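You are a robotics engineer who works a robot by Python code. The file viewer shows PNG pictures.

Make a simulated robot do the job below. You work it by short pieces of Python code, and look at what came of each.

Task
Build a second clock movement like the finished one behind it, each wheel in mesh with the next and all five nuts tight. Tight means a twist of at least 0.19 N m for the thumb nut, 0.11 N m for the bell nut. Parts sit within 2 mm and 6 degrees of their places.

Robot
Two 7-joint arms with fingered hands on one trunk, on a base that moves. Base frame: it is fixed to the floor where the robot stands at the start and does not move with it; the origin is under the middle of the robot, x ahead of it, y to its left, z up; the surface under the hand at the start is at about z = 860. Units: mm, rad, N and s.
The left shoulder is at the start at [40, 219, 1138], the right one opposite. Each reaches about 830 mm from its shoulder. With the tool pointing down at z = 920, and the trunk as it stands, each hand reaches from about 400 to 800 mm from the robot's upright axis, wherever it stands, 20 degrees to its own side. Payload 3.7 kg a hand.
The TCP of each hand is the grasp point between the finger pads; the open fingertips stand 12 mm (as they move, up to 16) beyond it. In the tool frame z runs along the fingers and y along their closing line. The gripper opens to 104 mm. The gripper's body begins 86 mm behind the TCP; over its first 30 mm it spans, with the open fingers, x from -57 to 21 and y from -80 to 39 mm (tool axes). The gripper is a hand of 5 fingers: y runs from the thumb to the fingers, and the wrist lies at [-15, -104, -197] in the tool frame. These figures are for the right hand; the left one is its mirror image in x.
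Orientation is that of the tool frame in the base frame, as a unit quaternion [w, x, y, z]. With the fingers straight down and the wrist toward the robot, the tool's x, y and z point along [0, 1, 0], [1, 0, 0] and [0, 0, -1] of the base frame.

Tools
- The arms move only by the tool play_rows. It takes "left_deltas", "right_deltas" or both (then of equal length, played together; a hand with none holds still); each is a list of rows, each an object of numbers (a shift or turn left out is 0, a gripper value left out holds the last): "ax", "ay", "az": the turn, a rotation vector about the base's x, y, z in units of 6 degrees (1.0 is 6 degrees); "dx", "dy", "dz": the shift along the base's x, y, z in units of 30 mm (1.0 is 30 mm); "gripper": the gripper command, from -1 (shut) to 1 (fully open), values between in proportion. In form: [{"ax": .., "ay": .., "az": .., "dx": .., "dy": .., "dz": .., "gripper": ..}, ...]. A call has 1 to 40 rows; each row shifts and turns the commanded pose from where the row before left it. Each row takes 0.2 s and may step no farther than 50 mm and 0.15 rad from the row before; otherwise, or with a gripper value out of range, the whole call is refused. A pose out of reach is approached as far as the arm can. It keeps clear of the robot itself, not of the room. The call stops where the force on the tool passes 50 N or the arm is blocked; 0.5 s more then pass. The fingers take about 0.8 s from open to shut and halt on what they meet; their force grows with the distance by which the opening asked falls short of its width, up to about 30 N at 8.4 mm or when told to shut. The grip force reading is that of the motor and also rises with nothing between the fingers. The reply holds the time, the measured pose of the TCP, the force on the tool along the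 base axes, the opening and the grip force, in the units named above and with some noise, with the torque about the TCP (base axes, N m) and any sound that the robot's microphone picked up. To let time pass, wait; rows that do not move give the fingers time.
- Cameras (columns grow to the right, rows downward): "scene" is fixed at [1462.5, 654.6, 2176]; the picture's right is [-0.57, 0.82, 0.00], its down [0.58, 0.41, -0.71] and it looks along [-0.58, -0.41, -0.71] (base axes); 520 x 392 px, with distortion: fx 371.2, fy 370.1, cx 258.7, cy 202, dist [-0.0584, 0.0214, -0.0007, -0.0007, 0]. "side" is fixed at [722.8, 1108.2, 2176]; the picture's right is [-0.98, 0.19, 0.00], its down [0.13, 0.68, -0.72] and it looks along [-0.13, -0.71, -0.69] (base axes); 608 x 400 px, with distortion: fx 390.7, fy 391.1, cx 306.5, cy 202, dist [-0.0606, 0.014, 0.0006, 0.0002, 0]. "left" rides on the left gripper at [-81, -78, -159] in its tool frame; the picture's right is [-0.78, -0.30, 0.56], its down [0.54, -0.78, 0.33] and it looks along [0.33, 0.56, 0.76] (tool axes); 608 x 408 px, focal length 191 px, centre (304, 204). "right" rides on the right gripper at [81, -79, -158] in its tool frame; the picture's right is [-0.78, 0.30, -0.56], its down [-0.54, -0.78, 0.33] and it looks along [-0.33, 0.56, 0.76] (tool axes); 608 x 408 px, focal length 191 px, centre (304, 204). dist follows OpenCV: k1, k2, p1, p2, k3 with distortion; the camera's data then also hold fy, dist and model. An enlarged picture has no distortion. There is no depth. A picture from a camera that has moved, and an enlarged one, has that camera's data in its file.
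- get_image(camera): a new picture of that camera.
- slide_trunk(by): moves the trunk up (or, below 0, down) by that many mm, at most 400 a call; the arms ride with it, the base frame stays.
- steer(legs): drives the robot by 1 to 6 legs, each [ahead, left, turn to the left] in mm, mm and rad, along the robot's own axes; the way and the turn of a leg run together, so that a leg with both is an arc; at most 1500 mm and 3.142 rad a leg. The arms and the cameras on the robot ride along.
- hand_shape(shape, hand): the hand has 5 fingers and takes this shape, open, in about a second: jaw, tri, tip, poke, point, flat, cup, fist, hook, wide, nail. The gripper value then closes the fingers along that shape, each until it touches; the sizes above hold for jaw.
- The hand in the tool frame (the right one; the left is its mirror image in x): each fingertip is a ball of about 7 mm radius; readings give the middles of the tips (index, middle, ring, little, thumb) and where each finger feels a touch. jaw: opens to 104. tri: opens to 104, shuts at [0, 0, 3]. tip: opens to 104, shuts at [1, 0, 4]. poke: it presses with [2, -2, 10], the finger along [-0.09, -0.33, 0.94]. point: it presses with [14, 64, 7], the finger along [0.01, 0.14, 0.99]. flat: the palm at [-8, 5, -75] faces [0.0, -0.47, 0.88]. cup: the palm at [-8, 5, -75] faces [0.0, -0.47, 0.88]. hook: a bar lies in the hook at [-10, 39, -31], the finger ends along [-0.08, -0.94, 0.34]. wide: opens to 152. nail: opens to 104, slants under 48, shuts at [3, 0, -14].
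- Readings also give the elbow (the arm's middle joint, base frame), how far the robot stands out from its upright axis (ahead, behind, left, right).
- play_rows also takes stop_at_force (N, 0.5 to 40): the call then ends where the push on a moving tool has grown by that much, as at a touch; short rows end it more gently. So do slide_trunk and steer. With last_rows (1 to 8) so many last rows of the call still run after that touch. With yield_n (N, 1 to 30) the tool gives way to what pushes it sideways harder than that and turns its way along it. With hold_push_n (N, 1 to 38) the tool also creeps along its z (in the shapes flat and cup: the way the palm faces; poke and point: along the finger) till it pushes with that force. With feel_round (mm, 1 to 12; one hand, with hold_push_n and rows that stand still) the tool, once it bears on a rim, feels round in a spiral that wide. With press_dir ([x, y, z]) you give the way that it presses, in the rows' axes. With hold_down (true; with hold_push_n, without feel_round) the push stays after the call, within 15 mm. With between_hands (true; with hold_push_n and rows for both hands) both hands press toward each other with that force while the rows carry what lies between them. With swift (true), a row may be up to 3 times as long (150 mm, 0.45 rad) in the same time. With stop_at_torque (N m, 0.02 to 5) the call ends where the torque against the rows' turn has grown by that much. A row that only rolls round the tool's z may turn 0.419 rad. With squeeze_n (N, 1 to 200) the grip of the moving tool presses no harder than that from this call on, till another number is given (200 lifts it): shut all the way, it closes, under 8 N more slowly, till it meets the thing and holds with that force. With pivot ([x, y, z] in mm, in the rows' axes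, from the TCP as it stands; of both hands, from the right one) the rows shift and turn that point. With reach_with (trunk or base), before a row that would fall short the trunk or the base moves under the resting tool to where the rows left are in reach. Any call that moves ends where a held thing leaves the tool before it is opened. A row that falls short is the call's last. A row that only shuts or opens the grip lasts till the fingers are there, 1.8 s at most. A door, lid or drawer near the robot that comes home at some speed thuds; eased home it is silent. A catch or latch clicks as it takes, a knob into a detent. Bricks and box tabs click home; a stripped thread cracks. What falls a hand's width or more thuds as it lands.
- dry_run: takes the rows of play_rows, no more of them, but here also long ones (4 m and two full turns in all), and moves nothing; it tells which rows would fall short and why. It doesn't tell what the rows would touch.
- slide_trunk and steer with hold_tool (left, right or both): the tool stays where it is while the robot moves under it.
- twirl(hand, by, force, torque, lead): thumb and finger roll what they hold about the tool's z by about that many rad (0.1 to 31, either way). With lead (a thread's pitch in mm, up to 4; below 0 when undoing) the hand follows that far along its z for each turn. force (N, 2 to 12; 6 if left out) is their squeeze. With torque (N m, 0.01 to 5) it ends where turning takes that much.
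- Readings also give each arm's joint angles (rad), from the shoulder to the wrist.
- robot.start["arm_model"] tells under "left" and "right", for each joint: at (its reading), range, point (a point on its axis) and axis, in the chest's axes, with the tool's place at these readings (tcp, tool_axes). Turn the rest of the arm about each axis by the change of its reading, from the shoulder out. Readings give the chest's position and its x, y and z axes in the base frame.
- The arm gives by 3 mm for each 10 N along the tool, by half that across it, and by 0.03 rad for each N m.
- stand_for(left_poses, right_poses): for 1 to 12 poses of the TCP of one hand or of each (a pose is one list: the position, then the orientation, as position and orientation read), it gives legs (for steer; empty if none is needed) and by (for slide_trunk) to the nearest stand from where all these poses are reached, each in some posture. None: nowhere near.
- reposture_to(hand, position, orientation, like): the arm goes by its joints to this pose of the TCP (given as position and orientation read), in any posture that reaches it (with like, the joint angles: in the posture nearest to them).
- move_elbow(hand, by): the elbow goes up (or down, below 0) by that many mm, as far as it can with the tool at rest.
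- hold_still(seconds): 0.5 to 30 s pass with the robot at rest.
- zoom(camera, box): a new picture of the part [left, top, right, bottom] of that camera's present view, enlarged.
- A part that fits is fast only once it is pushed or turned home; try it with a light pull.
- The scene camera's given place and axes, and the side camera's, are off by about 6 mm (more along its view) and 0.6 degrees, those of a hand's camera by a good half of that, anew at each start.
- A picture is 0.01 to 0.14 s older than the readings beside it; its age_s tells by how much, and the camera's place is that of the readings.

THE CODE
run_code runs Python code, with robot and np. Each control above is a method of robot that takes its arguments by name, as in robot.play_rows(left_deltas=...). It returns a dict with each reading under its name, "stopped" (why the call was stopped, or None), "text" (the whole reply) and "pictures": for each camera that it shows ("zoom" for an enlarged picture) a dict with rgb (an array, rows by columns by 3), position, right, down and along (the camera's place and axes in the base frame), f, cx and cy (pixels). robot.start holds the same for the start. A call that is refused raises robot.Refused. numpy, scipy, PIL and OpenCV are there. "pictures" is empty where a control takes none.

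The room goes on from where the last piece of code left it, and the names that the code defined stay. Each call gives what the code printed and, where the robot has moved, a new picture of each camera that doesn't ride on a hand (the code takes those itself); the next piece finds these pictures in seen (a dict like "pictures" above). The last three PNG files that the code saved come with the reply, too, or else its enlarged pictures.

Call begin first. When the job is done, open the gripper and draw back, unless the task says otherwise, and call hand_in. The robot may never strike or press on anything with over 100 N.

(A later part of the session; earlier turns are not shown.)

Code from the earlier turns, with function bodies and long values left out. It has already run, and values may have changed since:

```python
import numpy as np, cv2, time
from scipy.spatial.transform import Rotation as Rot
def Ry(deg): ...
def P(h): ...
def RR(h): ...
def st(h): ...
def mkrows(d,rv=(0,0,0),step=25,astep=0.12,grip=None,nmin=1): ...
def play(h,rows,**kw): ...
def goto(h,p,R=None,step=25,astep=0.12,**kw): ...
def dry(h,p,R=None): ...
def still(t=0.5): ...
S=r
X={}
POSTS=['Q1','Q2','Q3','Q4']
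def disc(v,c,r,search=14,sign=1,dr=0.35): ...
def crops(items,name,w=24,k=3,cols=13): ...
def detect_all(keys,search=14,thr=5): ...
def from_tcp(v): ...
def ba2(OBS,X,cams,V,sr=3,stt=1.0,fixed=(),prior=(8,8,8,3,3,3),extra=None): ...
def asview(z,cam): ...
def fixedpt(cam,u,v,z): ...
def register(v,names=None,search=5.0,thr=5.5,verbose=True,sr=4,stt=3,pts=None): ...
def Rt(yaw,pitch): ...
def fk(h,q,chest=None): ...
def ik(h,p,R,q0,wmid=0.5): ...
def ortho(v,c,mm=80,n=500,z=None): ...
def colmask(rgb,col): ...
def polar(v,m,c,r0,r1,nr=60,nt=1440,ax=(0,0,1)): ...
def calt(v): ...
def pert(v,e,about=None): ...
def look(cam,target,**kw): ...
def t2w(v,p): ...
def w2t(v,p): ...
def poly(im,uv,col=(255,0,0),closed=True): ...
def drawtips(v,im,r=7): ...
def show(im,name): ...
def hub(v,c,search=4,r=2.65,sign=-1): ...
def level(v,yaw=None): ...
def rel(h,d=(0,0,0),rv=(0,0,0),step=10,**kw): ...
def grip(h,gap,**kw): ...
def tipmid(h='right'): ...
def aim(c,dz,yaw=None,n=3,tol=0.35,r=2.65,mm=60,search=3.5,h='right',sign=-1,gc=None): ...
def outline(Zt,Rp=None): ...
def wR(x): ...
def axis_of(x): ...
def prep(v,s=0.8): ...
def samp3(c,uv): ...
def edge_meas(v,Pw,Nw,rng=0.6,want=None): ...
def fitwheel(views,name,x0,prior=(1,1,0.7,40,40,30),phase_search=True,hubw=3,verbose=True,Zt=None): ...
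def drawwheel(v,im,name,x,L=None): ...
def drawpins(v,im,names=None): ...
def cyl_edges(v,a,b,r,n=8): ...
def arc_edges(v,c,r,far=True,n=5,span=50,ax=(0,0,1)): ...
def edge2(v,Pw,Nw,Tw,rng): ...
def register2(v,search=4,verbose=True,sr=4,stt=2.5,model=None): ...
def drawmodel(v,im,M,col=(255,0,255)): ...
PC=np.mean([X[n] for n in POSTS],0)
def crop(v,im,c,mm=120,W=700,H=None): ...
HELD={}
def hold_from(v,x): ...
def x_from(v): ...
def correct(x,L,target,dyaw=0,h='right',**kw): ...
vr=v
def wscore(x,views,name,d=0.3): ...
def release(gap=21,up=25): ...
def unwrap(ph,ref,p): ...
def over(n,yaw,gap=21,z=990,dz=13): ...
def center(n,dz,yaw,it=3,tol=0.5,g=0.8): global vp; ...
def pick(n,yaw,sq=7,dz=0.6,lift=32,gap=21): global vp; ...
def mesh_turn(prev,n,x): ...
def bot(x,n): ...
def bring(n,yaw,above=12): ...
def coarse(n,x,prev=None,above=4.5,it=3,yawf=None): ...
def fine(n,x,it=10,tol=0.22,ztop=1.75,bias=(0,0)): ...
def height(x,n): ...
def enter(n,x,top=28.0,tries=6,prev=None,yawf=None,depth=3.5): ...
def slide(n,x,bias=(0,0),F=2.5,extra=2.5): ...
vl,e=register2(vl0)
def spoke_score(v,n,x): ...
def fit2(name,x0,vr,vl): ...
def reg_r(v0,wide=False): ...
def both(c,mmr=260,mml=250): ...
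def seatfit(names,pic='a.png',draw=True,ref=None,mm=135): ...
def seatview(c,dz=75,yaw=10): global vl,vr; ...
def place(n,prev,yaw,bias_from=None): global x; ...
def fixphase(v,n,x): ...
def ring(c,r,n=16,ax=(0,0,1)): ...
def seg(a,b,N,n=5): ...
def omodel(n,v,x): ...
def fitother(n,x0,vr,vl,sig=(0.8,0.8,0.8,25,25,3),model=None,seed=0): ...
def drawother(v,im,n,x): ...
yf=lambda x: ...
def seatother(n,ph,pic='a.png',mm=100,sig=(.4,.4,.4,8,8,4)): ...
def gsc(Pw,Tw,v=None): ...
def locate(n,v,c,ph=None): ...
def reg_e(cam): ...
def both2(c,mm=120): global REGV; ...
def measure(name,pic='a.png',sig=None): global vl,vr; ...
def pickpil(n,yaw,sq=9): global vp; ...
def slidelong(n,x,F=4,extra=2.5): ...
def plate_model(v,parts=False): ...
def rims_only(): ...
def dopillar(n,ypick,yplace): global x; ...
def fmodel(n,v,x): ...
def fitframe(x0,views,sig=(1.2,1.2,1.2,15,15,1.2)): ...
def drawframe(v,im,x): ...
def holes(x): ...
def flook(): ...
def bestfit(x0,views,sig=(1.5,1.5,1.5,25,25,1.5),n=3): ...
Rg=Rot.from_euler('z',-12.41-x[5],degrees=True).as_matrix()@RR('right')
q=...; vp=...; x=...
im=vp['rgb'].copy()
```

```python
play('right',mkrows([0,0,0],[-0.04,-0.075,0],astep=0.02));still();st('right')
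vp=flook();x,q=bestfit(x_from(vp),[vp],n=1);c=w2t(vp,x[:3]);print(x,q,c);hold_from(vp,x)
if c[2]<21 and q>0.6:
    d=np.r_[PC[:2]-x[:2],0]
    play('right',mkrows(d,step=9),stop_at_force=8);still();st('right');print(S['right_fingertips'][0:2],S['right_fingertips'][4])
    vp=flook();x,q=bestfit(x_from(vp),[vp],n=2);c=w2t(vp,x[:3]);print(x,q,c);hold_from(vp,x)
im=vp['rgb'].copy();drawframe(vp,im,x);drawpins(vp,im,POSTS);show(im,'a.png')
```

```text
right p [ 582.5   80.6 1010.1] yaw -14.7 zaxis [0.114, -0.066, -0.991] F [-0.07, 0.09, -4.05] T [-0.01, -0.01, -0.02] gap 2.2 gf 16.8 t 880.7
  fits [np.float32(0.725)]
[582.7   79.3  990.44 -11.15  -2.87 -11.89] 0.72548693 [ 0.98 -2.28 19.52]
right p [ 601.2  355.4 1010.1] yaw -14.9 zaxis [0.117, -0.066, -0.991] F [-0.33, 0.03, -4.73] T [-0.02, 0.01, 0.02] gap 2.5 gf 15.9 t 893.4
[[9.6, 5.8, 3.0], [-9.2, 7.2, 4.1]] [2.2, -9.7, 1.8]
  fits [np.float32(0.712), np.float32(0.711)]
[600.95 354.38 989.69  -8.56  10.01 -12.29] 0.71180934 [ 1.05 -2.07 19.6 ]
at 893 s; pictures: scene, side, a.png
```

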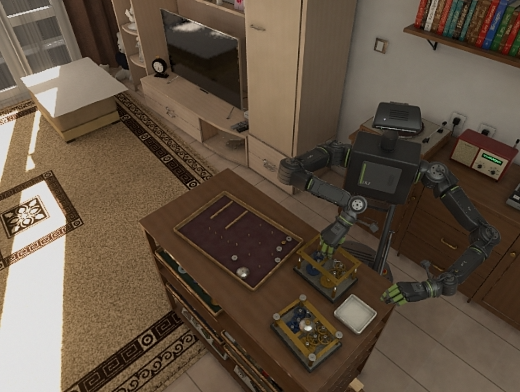

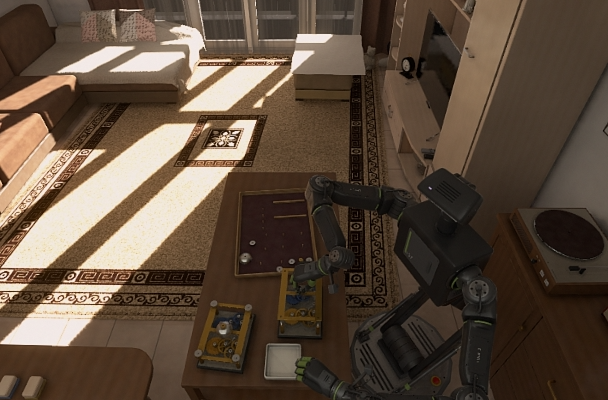

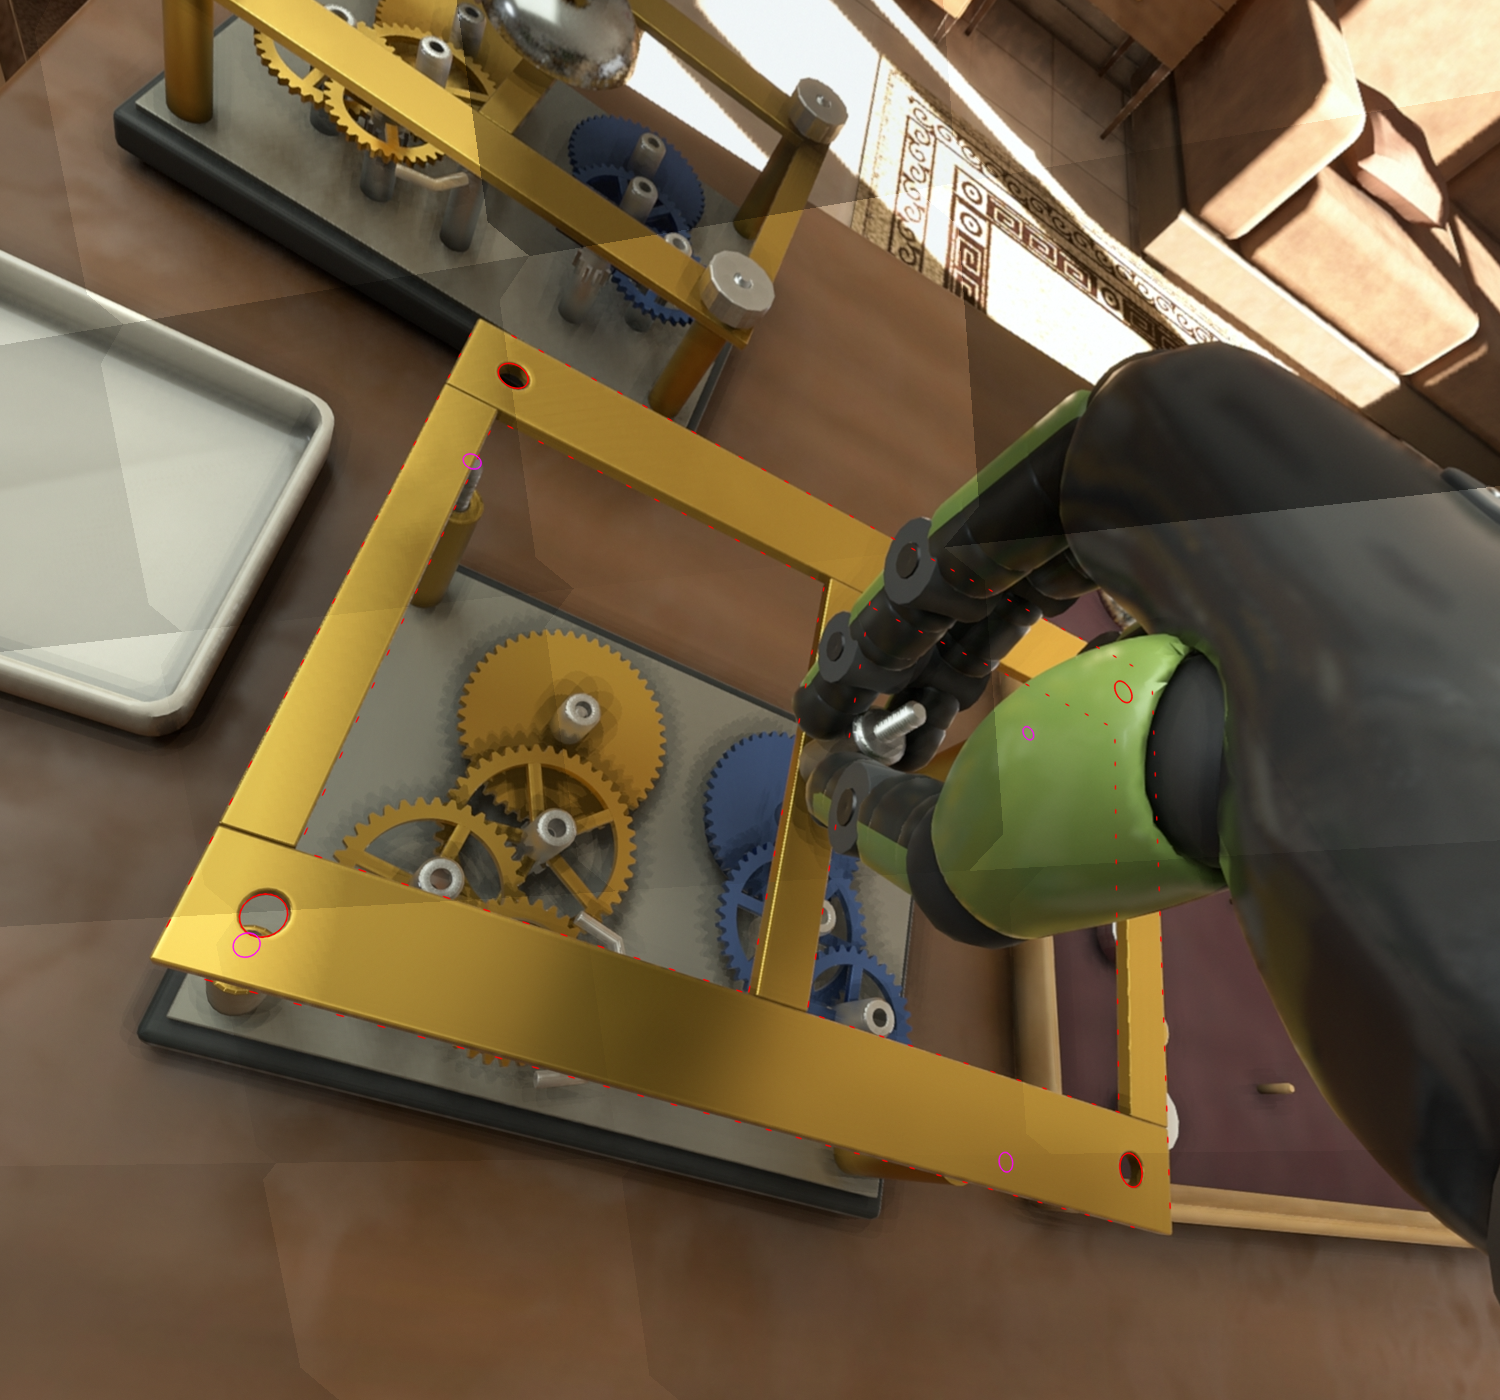

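```python
code='''
def occl(v,Pw,x,m=2.0):
    R=wR(x);c=(v['position']-x[:3])@R;p=(Pw-x[:3])@R;o=np.zeros(len(p),bool)
    for z in(0,-3):
        t=(z-c[2])/(p[:,2]-c[2]);q=c+t[:,None]*(p-c);ax,ay=np.abs(q[:,0]),np.abs(q[:,1])
        o|=(t>0)&(t<1)&(ax<74.1+m)&(ay<105.15+m)&((ax>51.9-m)|(ay>93-m)|(ay<6+m))
    return o
def handocc(v,Pw):
    # rough: right hand's fingers and body as balls along the tool axis
    T=P('right');R=RR('right');o=np.zeros(len(Pw),bool);d=Pw-v['position'];L=np.linalg.norm(d,axis=1);d=d/L[:,None]
    for c,r in(((0,0,3),19),((0,12,-20),22),((0,-22,-22),16),((-5,22,-45),24),((0,-35,-55),27),((-15,0,-80),42),((-15,-30,-110),45)):
        c=T+R@np.array(c,float)-v['position'];s=d@c;o|=(s<L)&(np.linalg.norm(c-s[:,None]*d,axis=1)<r)
    return o
def freg(cam,x):
    def md(v):
        M=plate_model(v);k=~occl(v,M[0],x)&~handocc(v,M[0]);return [a[k] for a in M]
    if cam=='right':
        v0=look('right',[600,365,935],mm=330,W=1700,H=1600,maxt=24);v,e=register2(v0,verbose=False,sr=3,stt=1.5,search=3.5,model=md)
    else:
        v0=look('left',[605,360,925],mm=290,W=1700,H=1100);v,e=register2(v0,verbose=False,model=md)
    v['md']=md(v);v['e']=e
    return v
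def fmodel2(n,v,x):
    M=fmodel(n,v,x);k=~handocc(v,M[0]);return [a[k] for a in M]
def fmeas(pic=True,wide=False):
    global vr,vl,x
    v=look('right',P('right'),mm=20,W=40,H=40);x0=x_from(v)
    vr=freg('right',x0);x0=x_from(vr);vl=freg('left',x0)
    s=np.array((1,1,1,12,12,.8))*(2 if wide else 1)
    x,q=fitother('frame',x0,vr,vl,sig=s,model=fmodel2);x,q=fitother('frame',x,vr,vl,sig=s*.4,model=fmodel2,seed=1);hold_from(vr,x)
    print('x',x,'sc %.2f'%q,'in tool',HELD['c'],'F',S.get('right_mean force'),'T',S['right_ft_torque'],'gap',S['right_finger_gap'])
    print('   holes',{k:np.round(h,2).tolist() for k,h in holes(x).items()})
    if pic:
        rows=[]
        for w in(vr,vl):
            im=w['rgb'].copy();drawframe(w,im,x);drawpins(w,im,POSTS)
            rows.append(np.hstack([crop(w,im,X[n]+[0,0,1],mm=34,W=380) for n in('Q1','Q2','Q3','Q4')]))
        show(np.vstack(rows),'a.png')
    return x
'''
open('lib27.py','w').write(code);exec(code)
play('right',mkrows([0.3,1.4,-26],step=3),stop_at_force=2.5);still()
x=fmeas(wide=True);print(vr['e'],vl['e'])
for w,nm in((vr,'b.png'),(vl,'c.png')):
    im=w['rgb'].copy();drawframe(w,im,x);drawmodel(w,im,w['md'],(0,255,255));show(im,nm)
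```

```text
x [600.17 357.23 964.41 -11.18  14.58 -12.36] sc 1.55 in tool [ 1.11 -1.98 19.62] F [0.0, 0.36, -4.62] T [-0.03, 0.03, -0.04] gap 2.5
   holes {'Q1': [-1.03, 1.38, 9.17], 'Q2': [-1.11, 1.28, 10.79], 'Q3': [-1.25, 1.43, 8.13], 'Q4': [-1.18, 1.5, 6.54]}
[ 0.82  1.64  1.01 -0.78  0.34 -0.26] [ 2.04  0.21  1.47 -0.25  2.31  0.3 ]
at 896 s; pictures: scene, side, a.png, b.png, c.png
```

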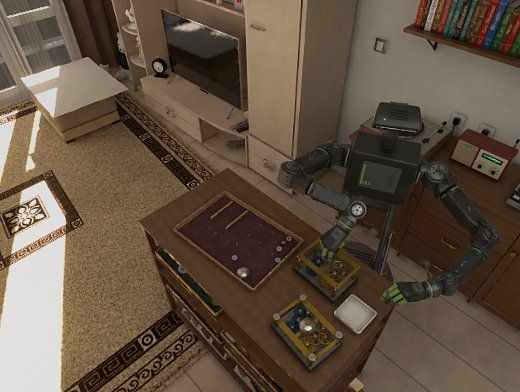

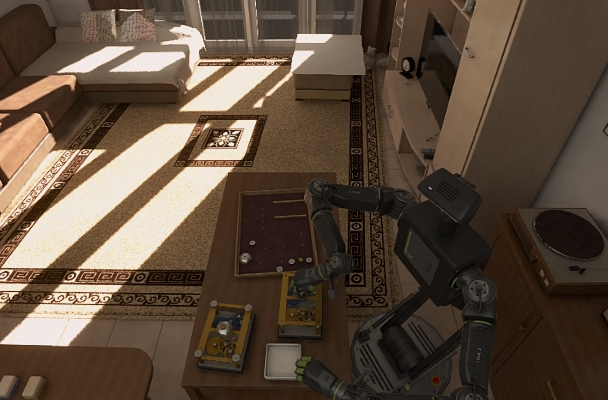

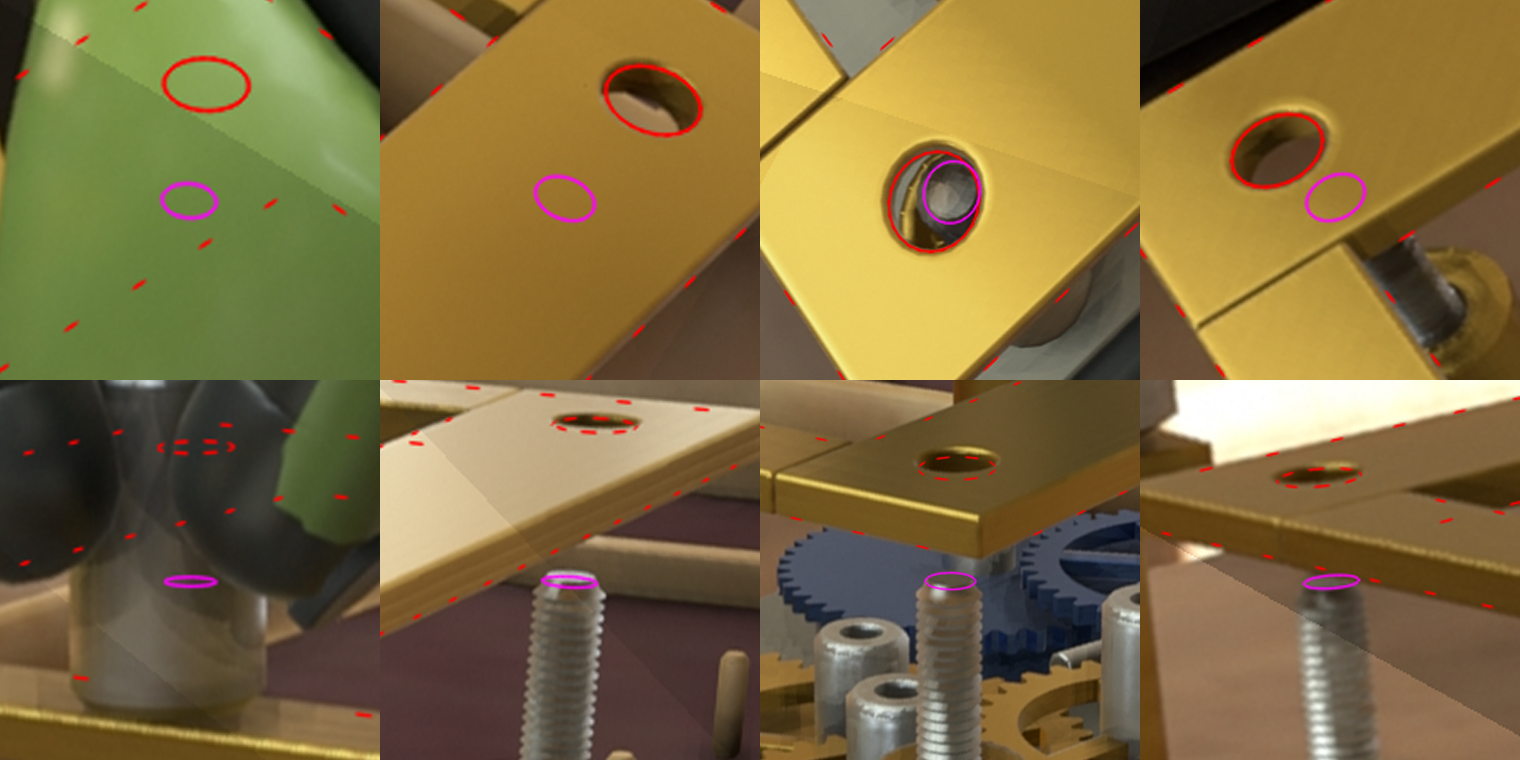

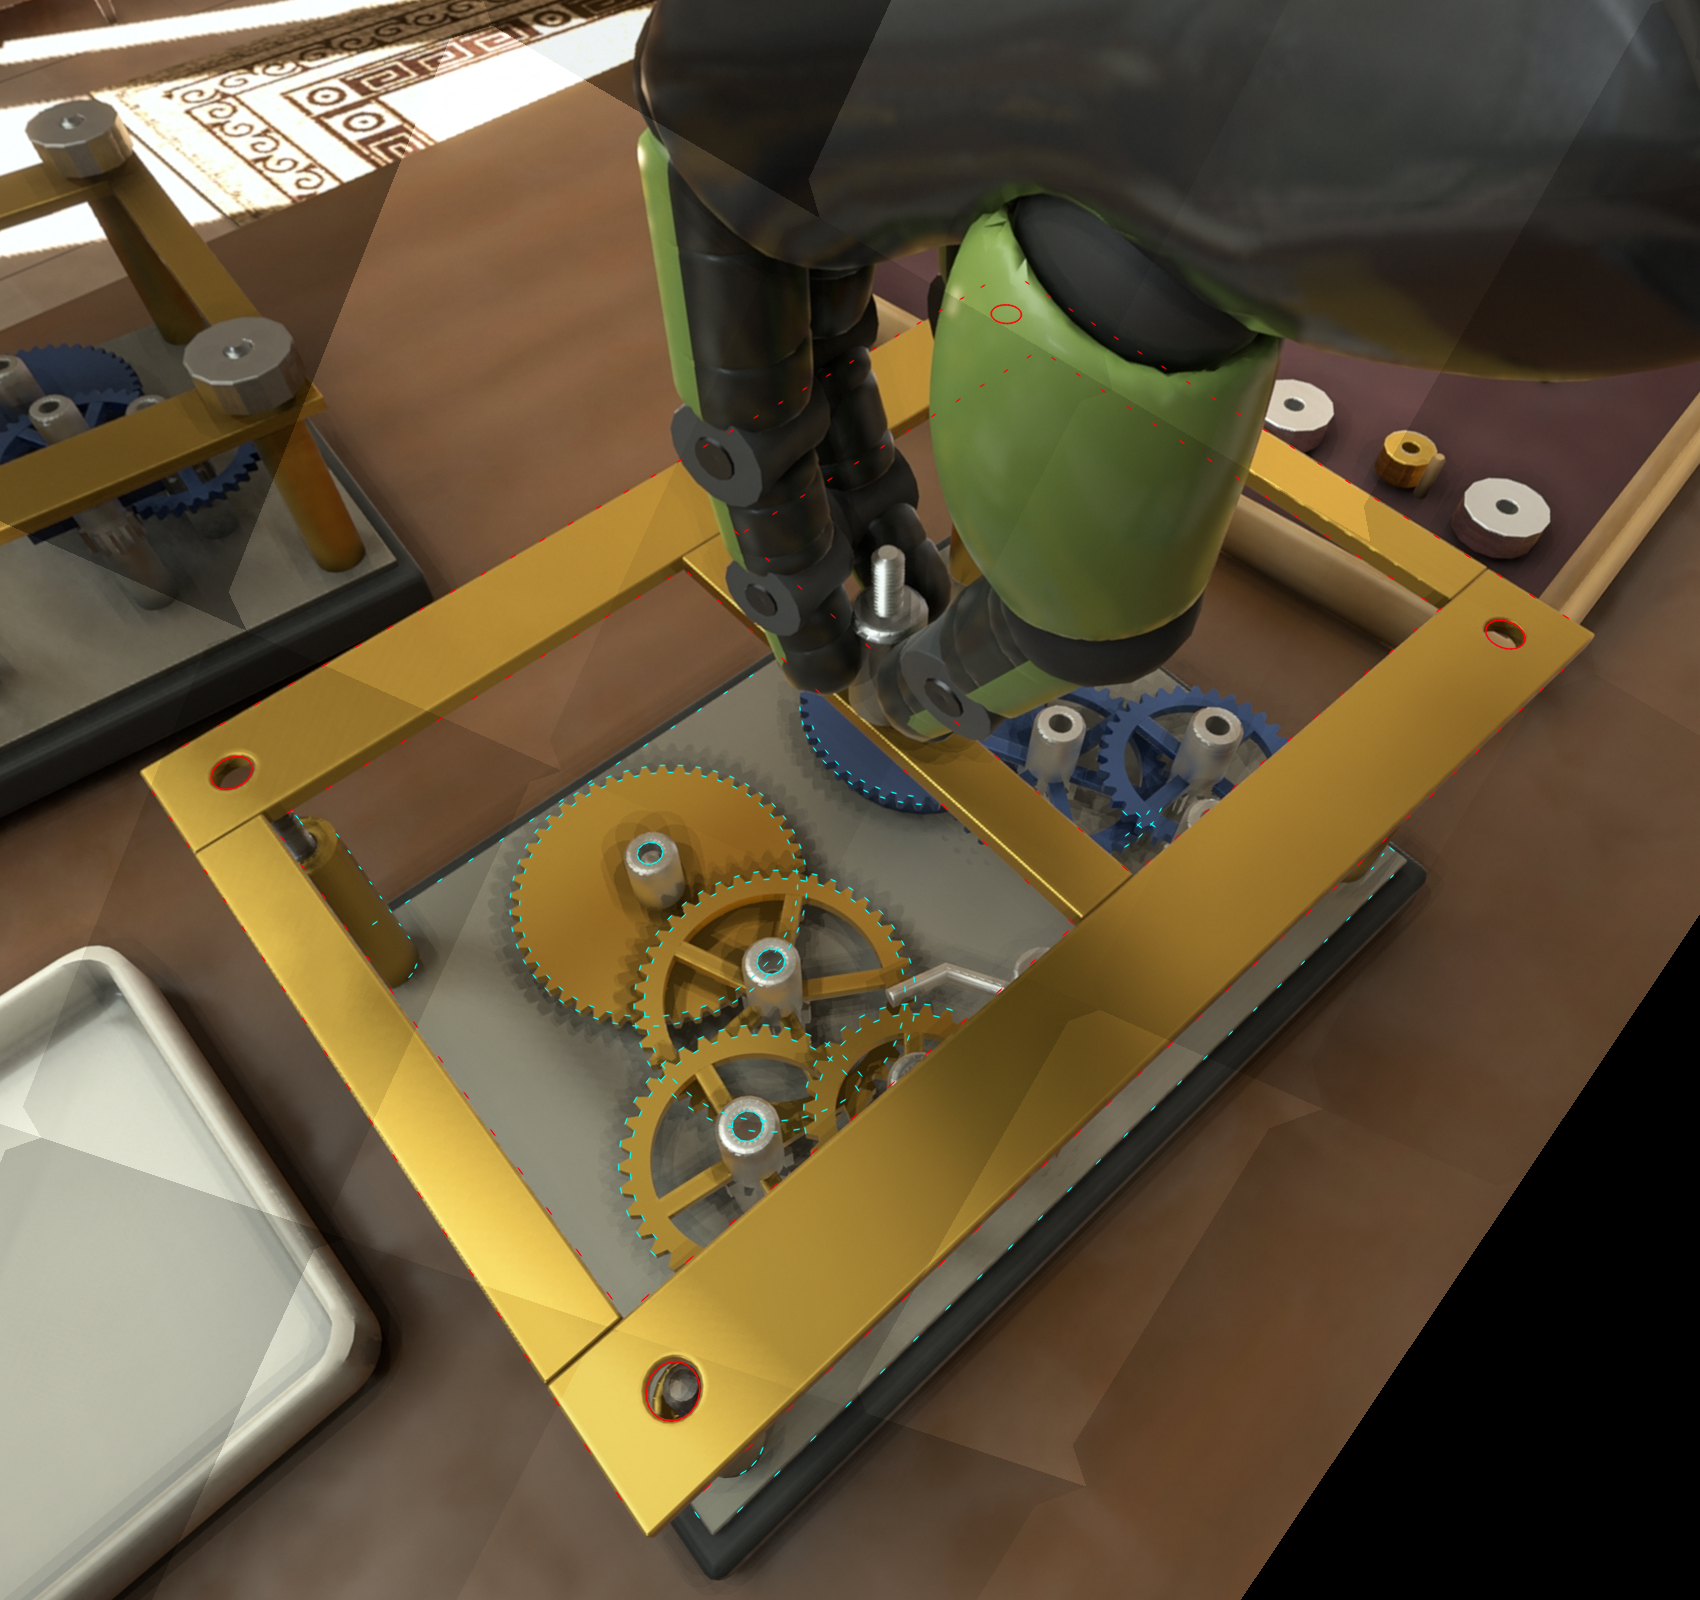

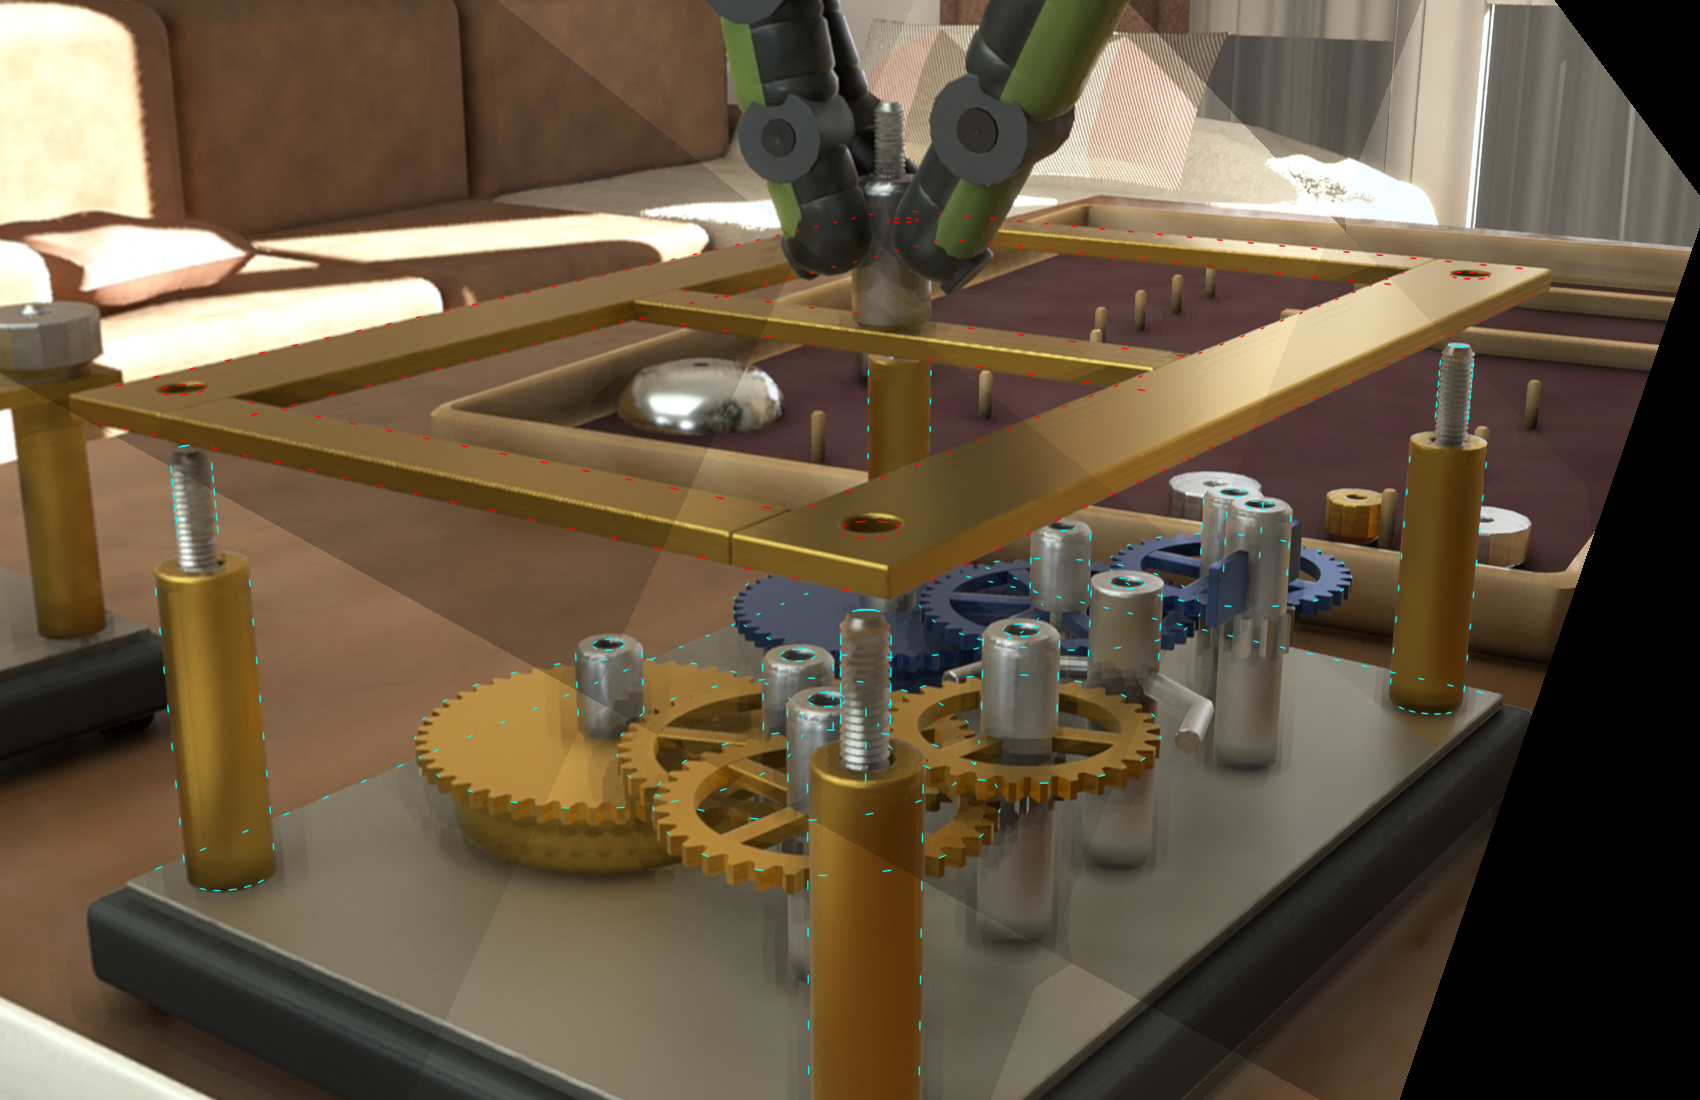

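```python
t=open('lib26.py').read().replace('z=-3.0 if','z=-4.0 if').replace('[*p,-3.0]','[*p,-4.0]');open('lib26.py','w').write(t);exec(t)
code='''
def fcorr(x,gap,rot=True,k=1.0):
    rv=np.r_[-x[3]/1000,-x[4]/1000,np.radians(-12.41-x[5])] if rot else np.zeros(3);M=Rot.from_rotvec(rv).as_matrix()
    tcp=vr['pt'];c=tcp+M@(x[:3]-tcp);d=np.r_[PC[:2],952.75+4+gap]-c;d[:2]*=k
    print('  move',d,rv*1000);play('right',mkrows(d,rv,1.5,0.01,nmin=2),stop_at_force=2.5);still()
'''
open('lib27.py','a').write(code);exec(code)
x=fmeas(pic=False);fcorr(x,4.0);x=fmeas()
```

```text
x [600.22 357.16 964.75  -8.72  17.63 -12.37] sc 1.54 in tool [ 1.04 -1.87 19.28] F [0.0, 0.36, -4.62] T [-0.03, 0.03, -0.04] gap 2.5
   holes {'Q1': [-1.03, 1.29, 8.13], 'Q2': [-1.1, 1.21, 10.2], 'Q3': [-1.2, 1.37, 7.86], 'Q4': [-1.14, 1.41, 5.83]}
  move [ 0.71 -1.52 -4.02] [  8.72 -17.63  -0.68]
x [601.49 355.9  960.68   1.57   4.77 -12.36] sc 1.59 in tool [ 1.08 -1.89 19.28] F [-0.27, 0.0, -4.31] T [0.0, 0.01, 0.0] gap 2.5
   holes {'Q1': [0.32, 0.08, 3.52], 'Q2': [0.23, -0.04, 4.27], 'Q3': [0.1, 0.13, 4.33], 'Q4': [0.18, 0.22, 3.6]}
at 898 s; pictures: scene, side, a.png
```

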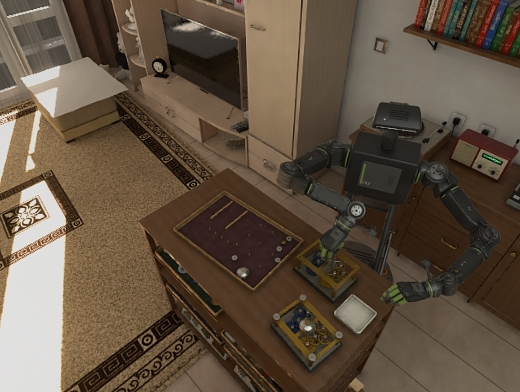

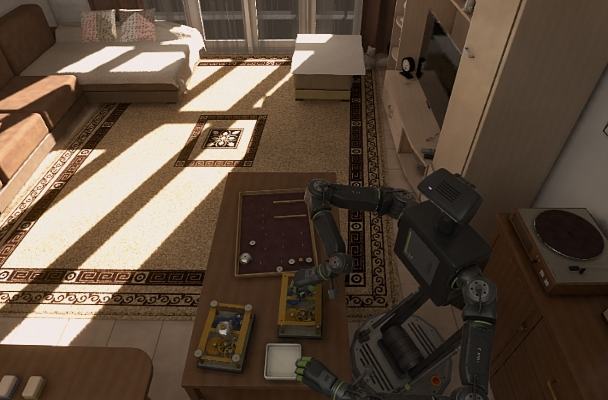

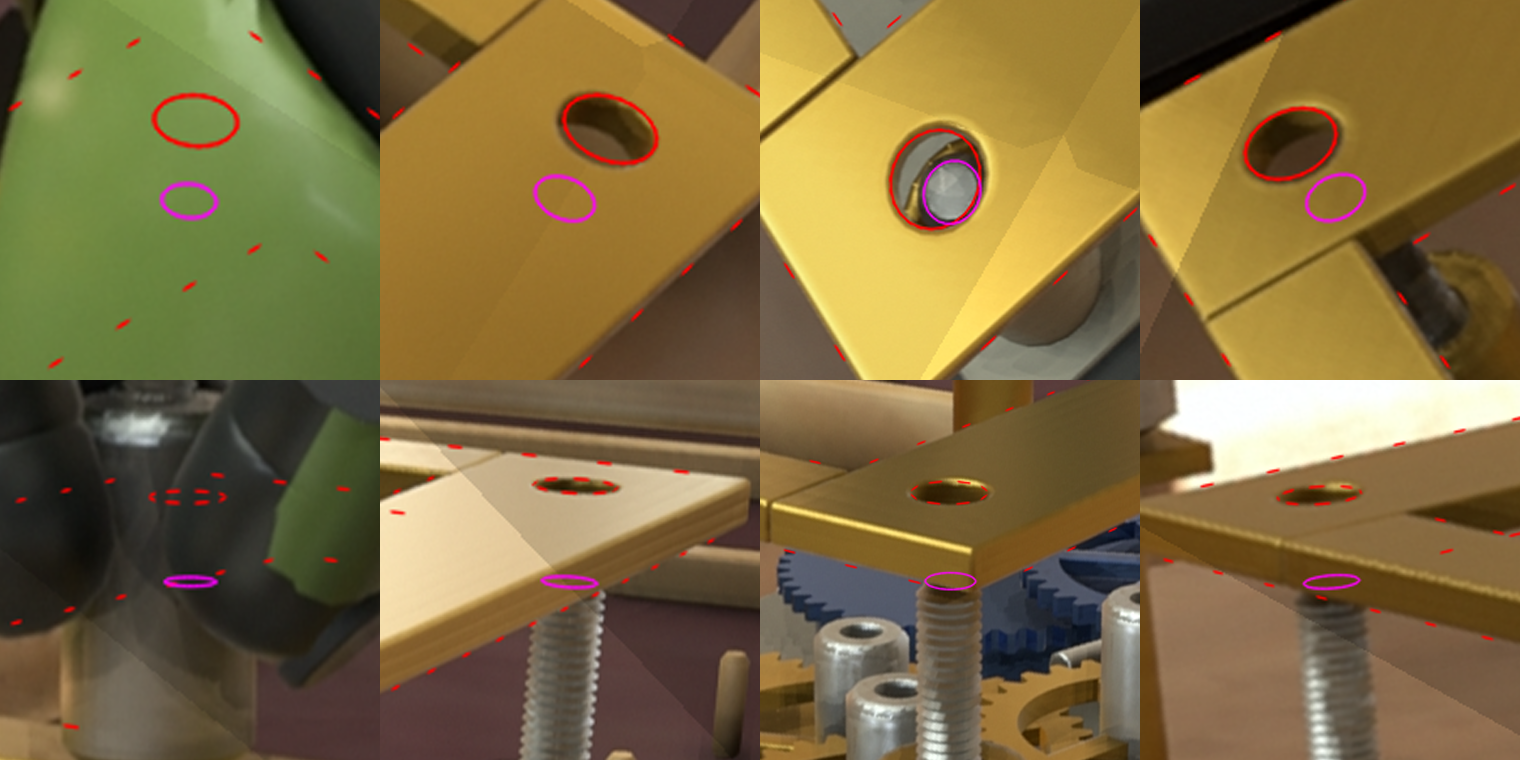

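```python
r=play('right',mkrows([-0.1,-0.1,-2],step=1)+mkrows([0,0,-7],step=0.45),stop_at_force=1.5);still();x=fmeas(wide=True)
```

```text
x [601.87 355.39 952.77   1.91   7.06 -12.23] sc 1.48 in tool [ 0.99 -2.05 19.27] F [-0.09, -0.18, -4.63] T [0.01, 0.03, 0.01] gap 2.5
   holes {'Q1': [0.91, -0.34, -4.52], 'Q2': [0.77, -0.72, -3.48], 'Q3': [0.25, -0.46, -3.45], 'Q4': [0.39, -0.11, -4.46]}
at 902 s; pictures: scene, side, a.png
```

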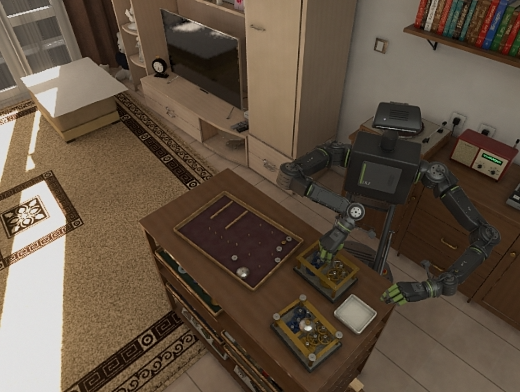

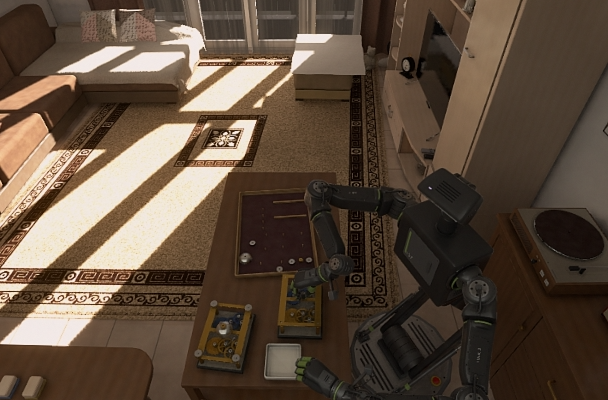

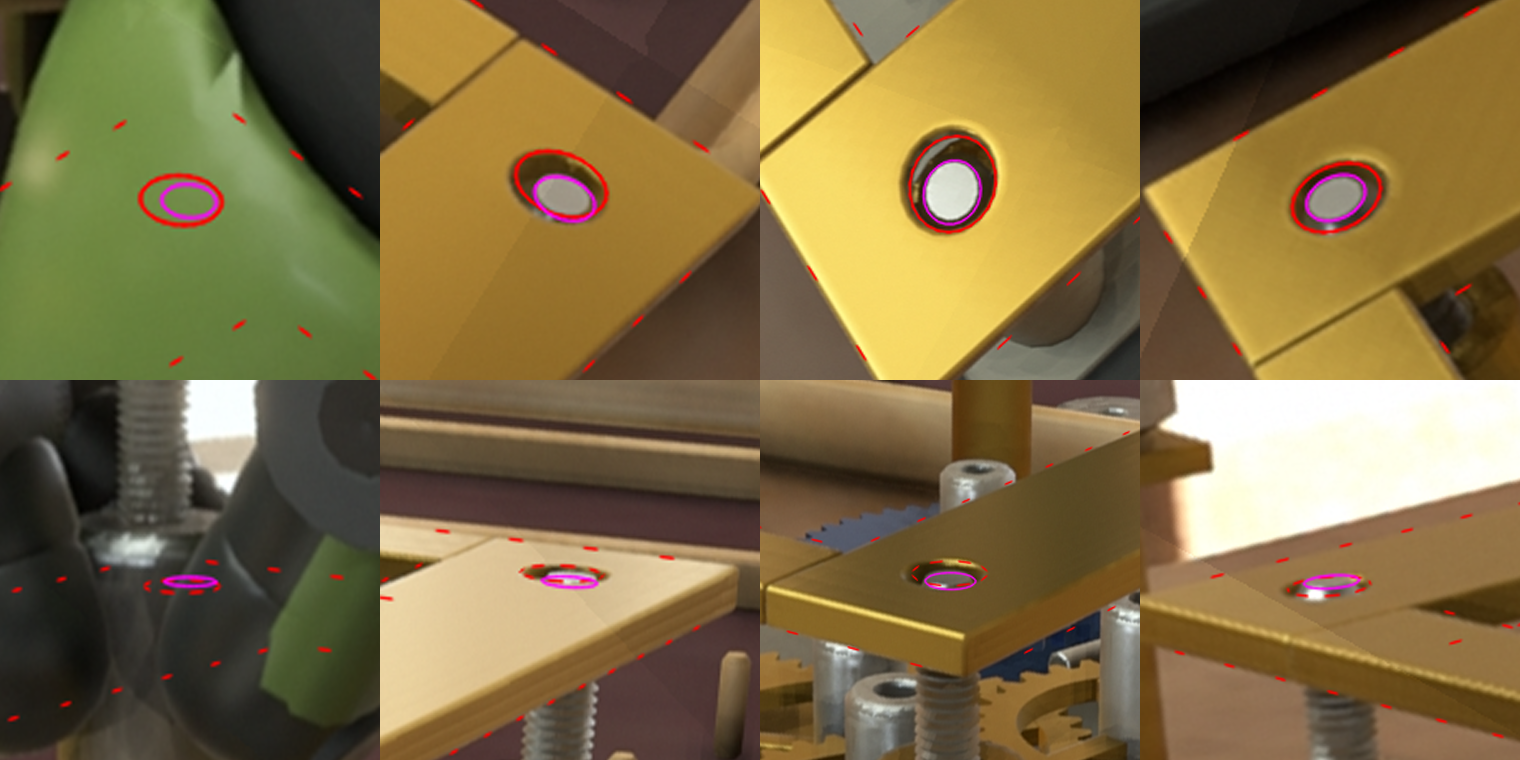

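```python
r=play('right',mkrows([-0.4,0.3,-11],step=0.8)+mkrows([0,0,-5.5],step=0.45),stop_at_force=3.5);still();x=fmeas(wide=True)
im=vl['rgb'].copy();show(cv2.resize(im,None,fx=.8,fy=.8,interpolation=cv2.INTER_AREA),'b.png')
```

```text
STOPPED: stopped in row 27 (right hand): the force on the tool changed by as much as was asked; the commanded pose now lies on the row's line, as far along as the tool got
  >> stopped in row 27 (right hand): the force on the tool changed by as much as was asked; the commanded pose now lies on the row's line, as far along as the tool got
x [601.14 355.38 938.7    0.59   1.62 -12.41] sc 1.39 in tool [ 1.04 -1.8  19.29] F [-0.3, -0.16, -2.61] T [-0.04, 0.01, -0.01] gap 2.7
   holes {'Q1': [-0.12, -0.48, -18.23], 'Q2': [-0.19, -0.48, -17.89], 'Q3': [-0.14, -0.35, -17.89], 'Q4': [-0.08, -0.38, -18.19]}
at 909 s; pictures: scene, side, a.png, b.png
```

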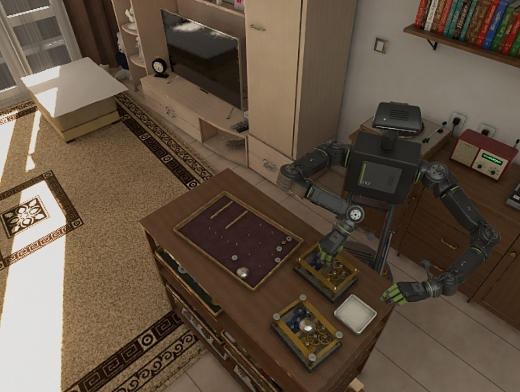

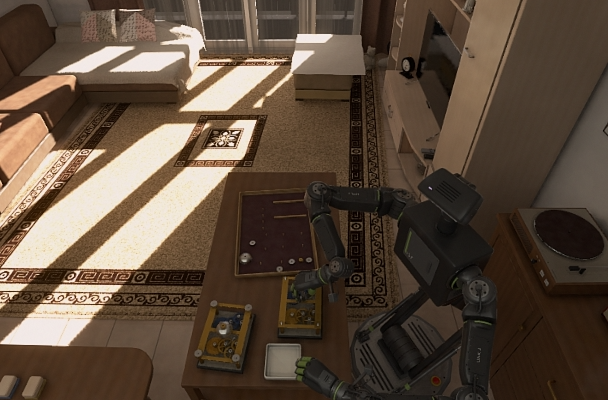

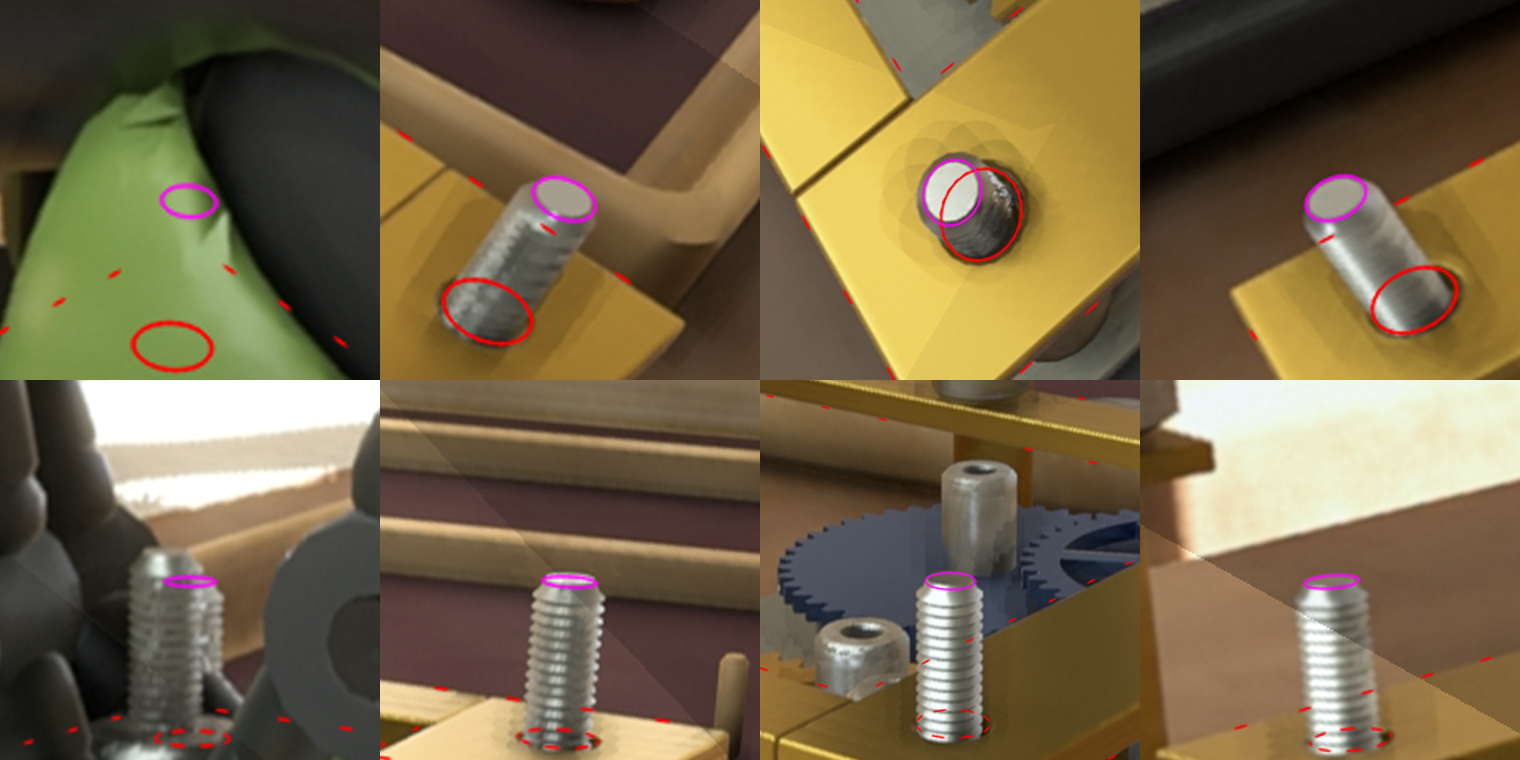

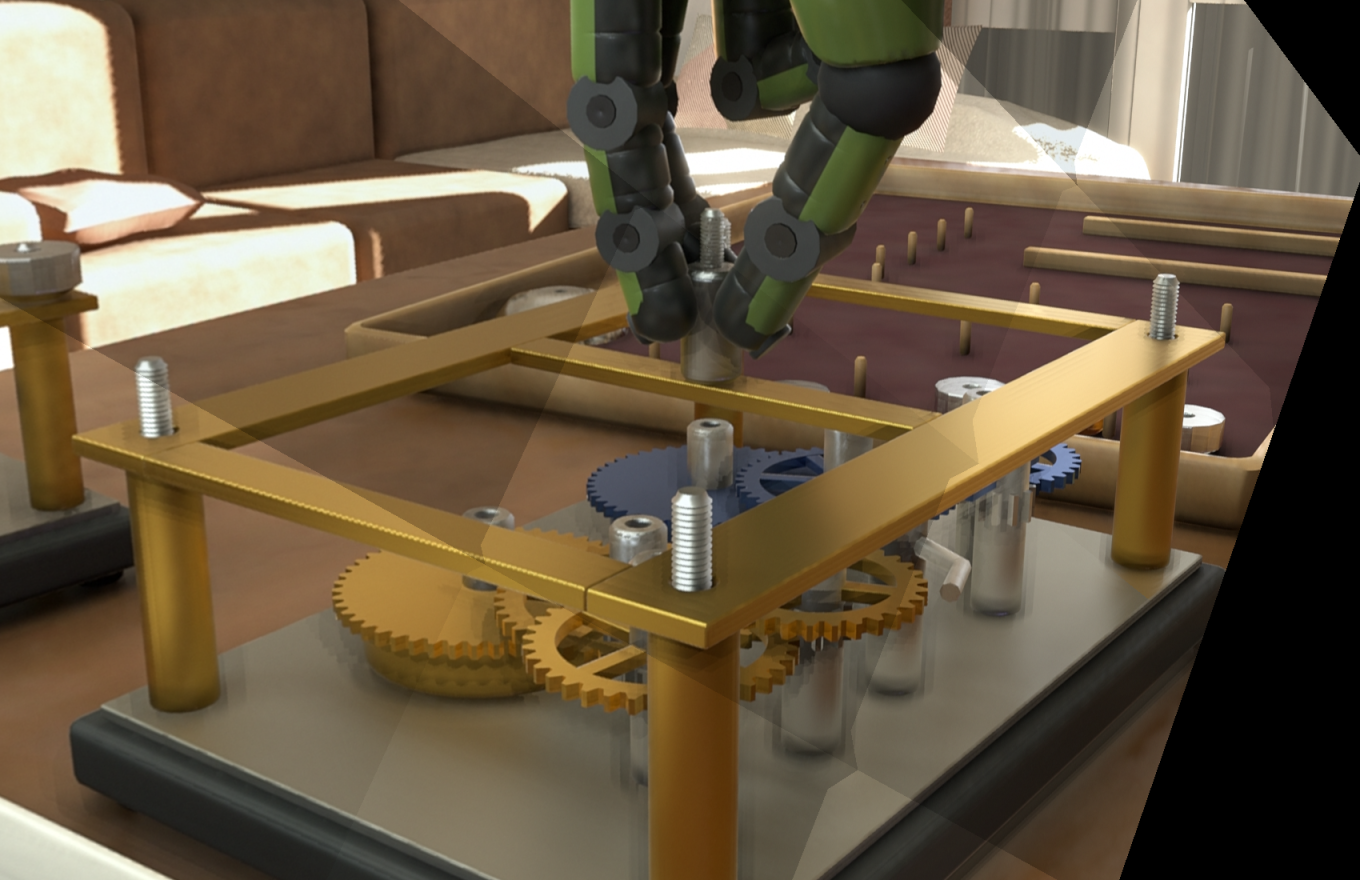

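```python
play('right',mkrows([0,0,-0.5],step=0.3),stop_at_force=2.5)
grip('right',32);still();st('right')
play('right',mkrows([0,0,45],step=4),stop_at_force=5);goto('right',[PC[0],PC[1],1020],Ry(-15),step=8,astep=0.05);still()
xF=x.copy();vr=freg('right',xF);vl=freg('left',xF);xF,q=fitother('frame',xF,vr,vl,sig=(.5,.5,.5,5,5,.3),model=fmodel2);print(xF,q,holes(xF))
im=vr['rgb'].copy();show(cv2.resize(im,None,fx=.7,fy=.7,interpolation=cv2.INTER_AREA),'a.png')
v=look('right',[810,370,950],mm=120,W=900,H=700,name='b.png')
v=look('left',[878,425,955],mm=260,W=1400,H=700,name='c.png')
```

```text
right p [600.8 355.4 957.7] yaw -14.8 zaxis [0.134, -0.053, -0.99] F [0.13, -0.17, 0.21] T [0.0, 0.01, 0.01] gap 31.5 gf 0.0 t 911.3
[601.51 355.53 938.75   0.72   1.8  -12.31] 1.5325079 {'Q1': array([  0.44,  -0.25, -18.2 ]), 'Q2': array([  0.33,  -0.47, -17.83]), 'Q3': array([  0.04,  -0.27, -17.82]), 'Q4': array([  0.15,  -0.08, -18.15])}
at 916 s; pictures: scene, side, a.png, b.png, c.png
```

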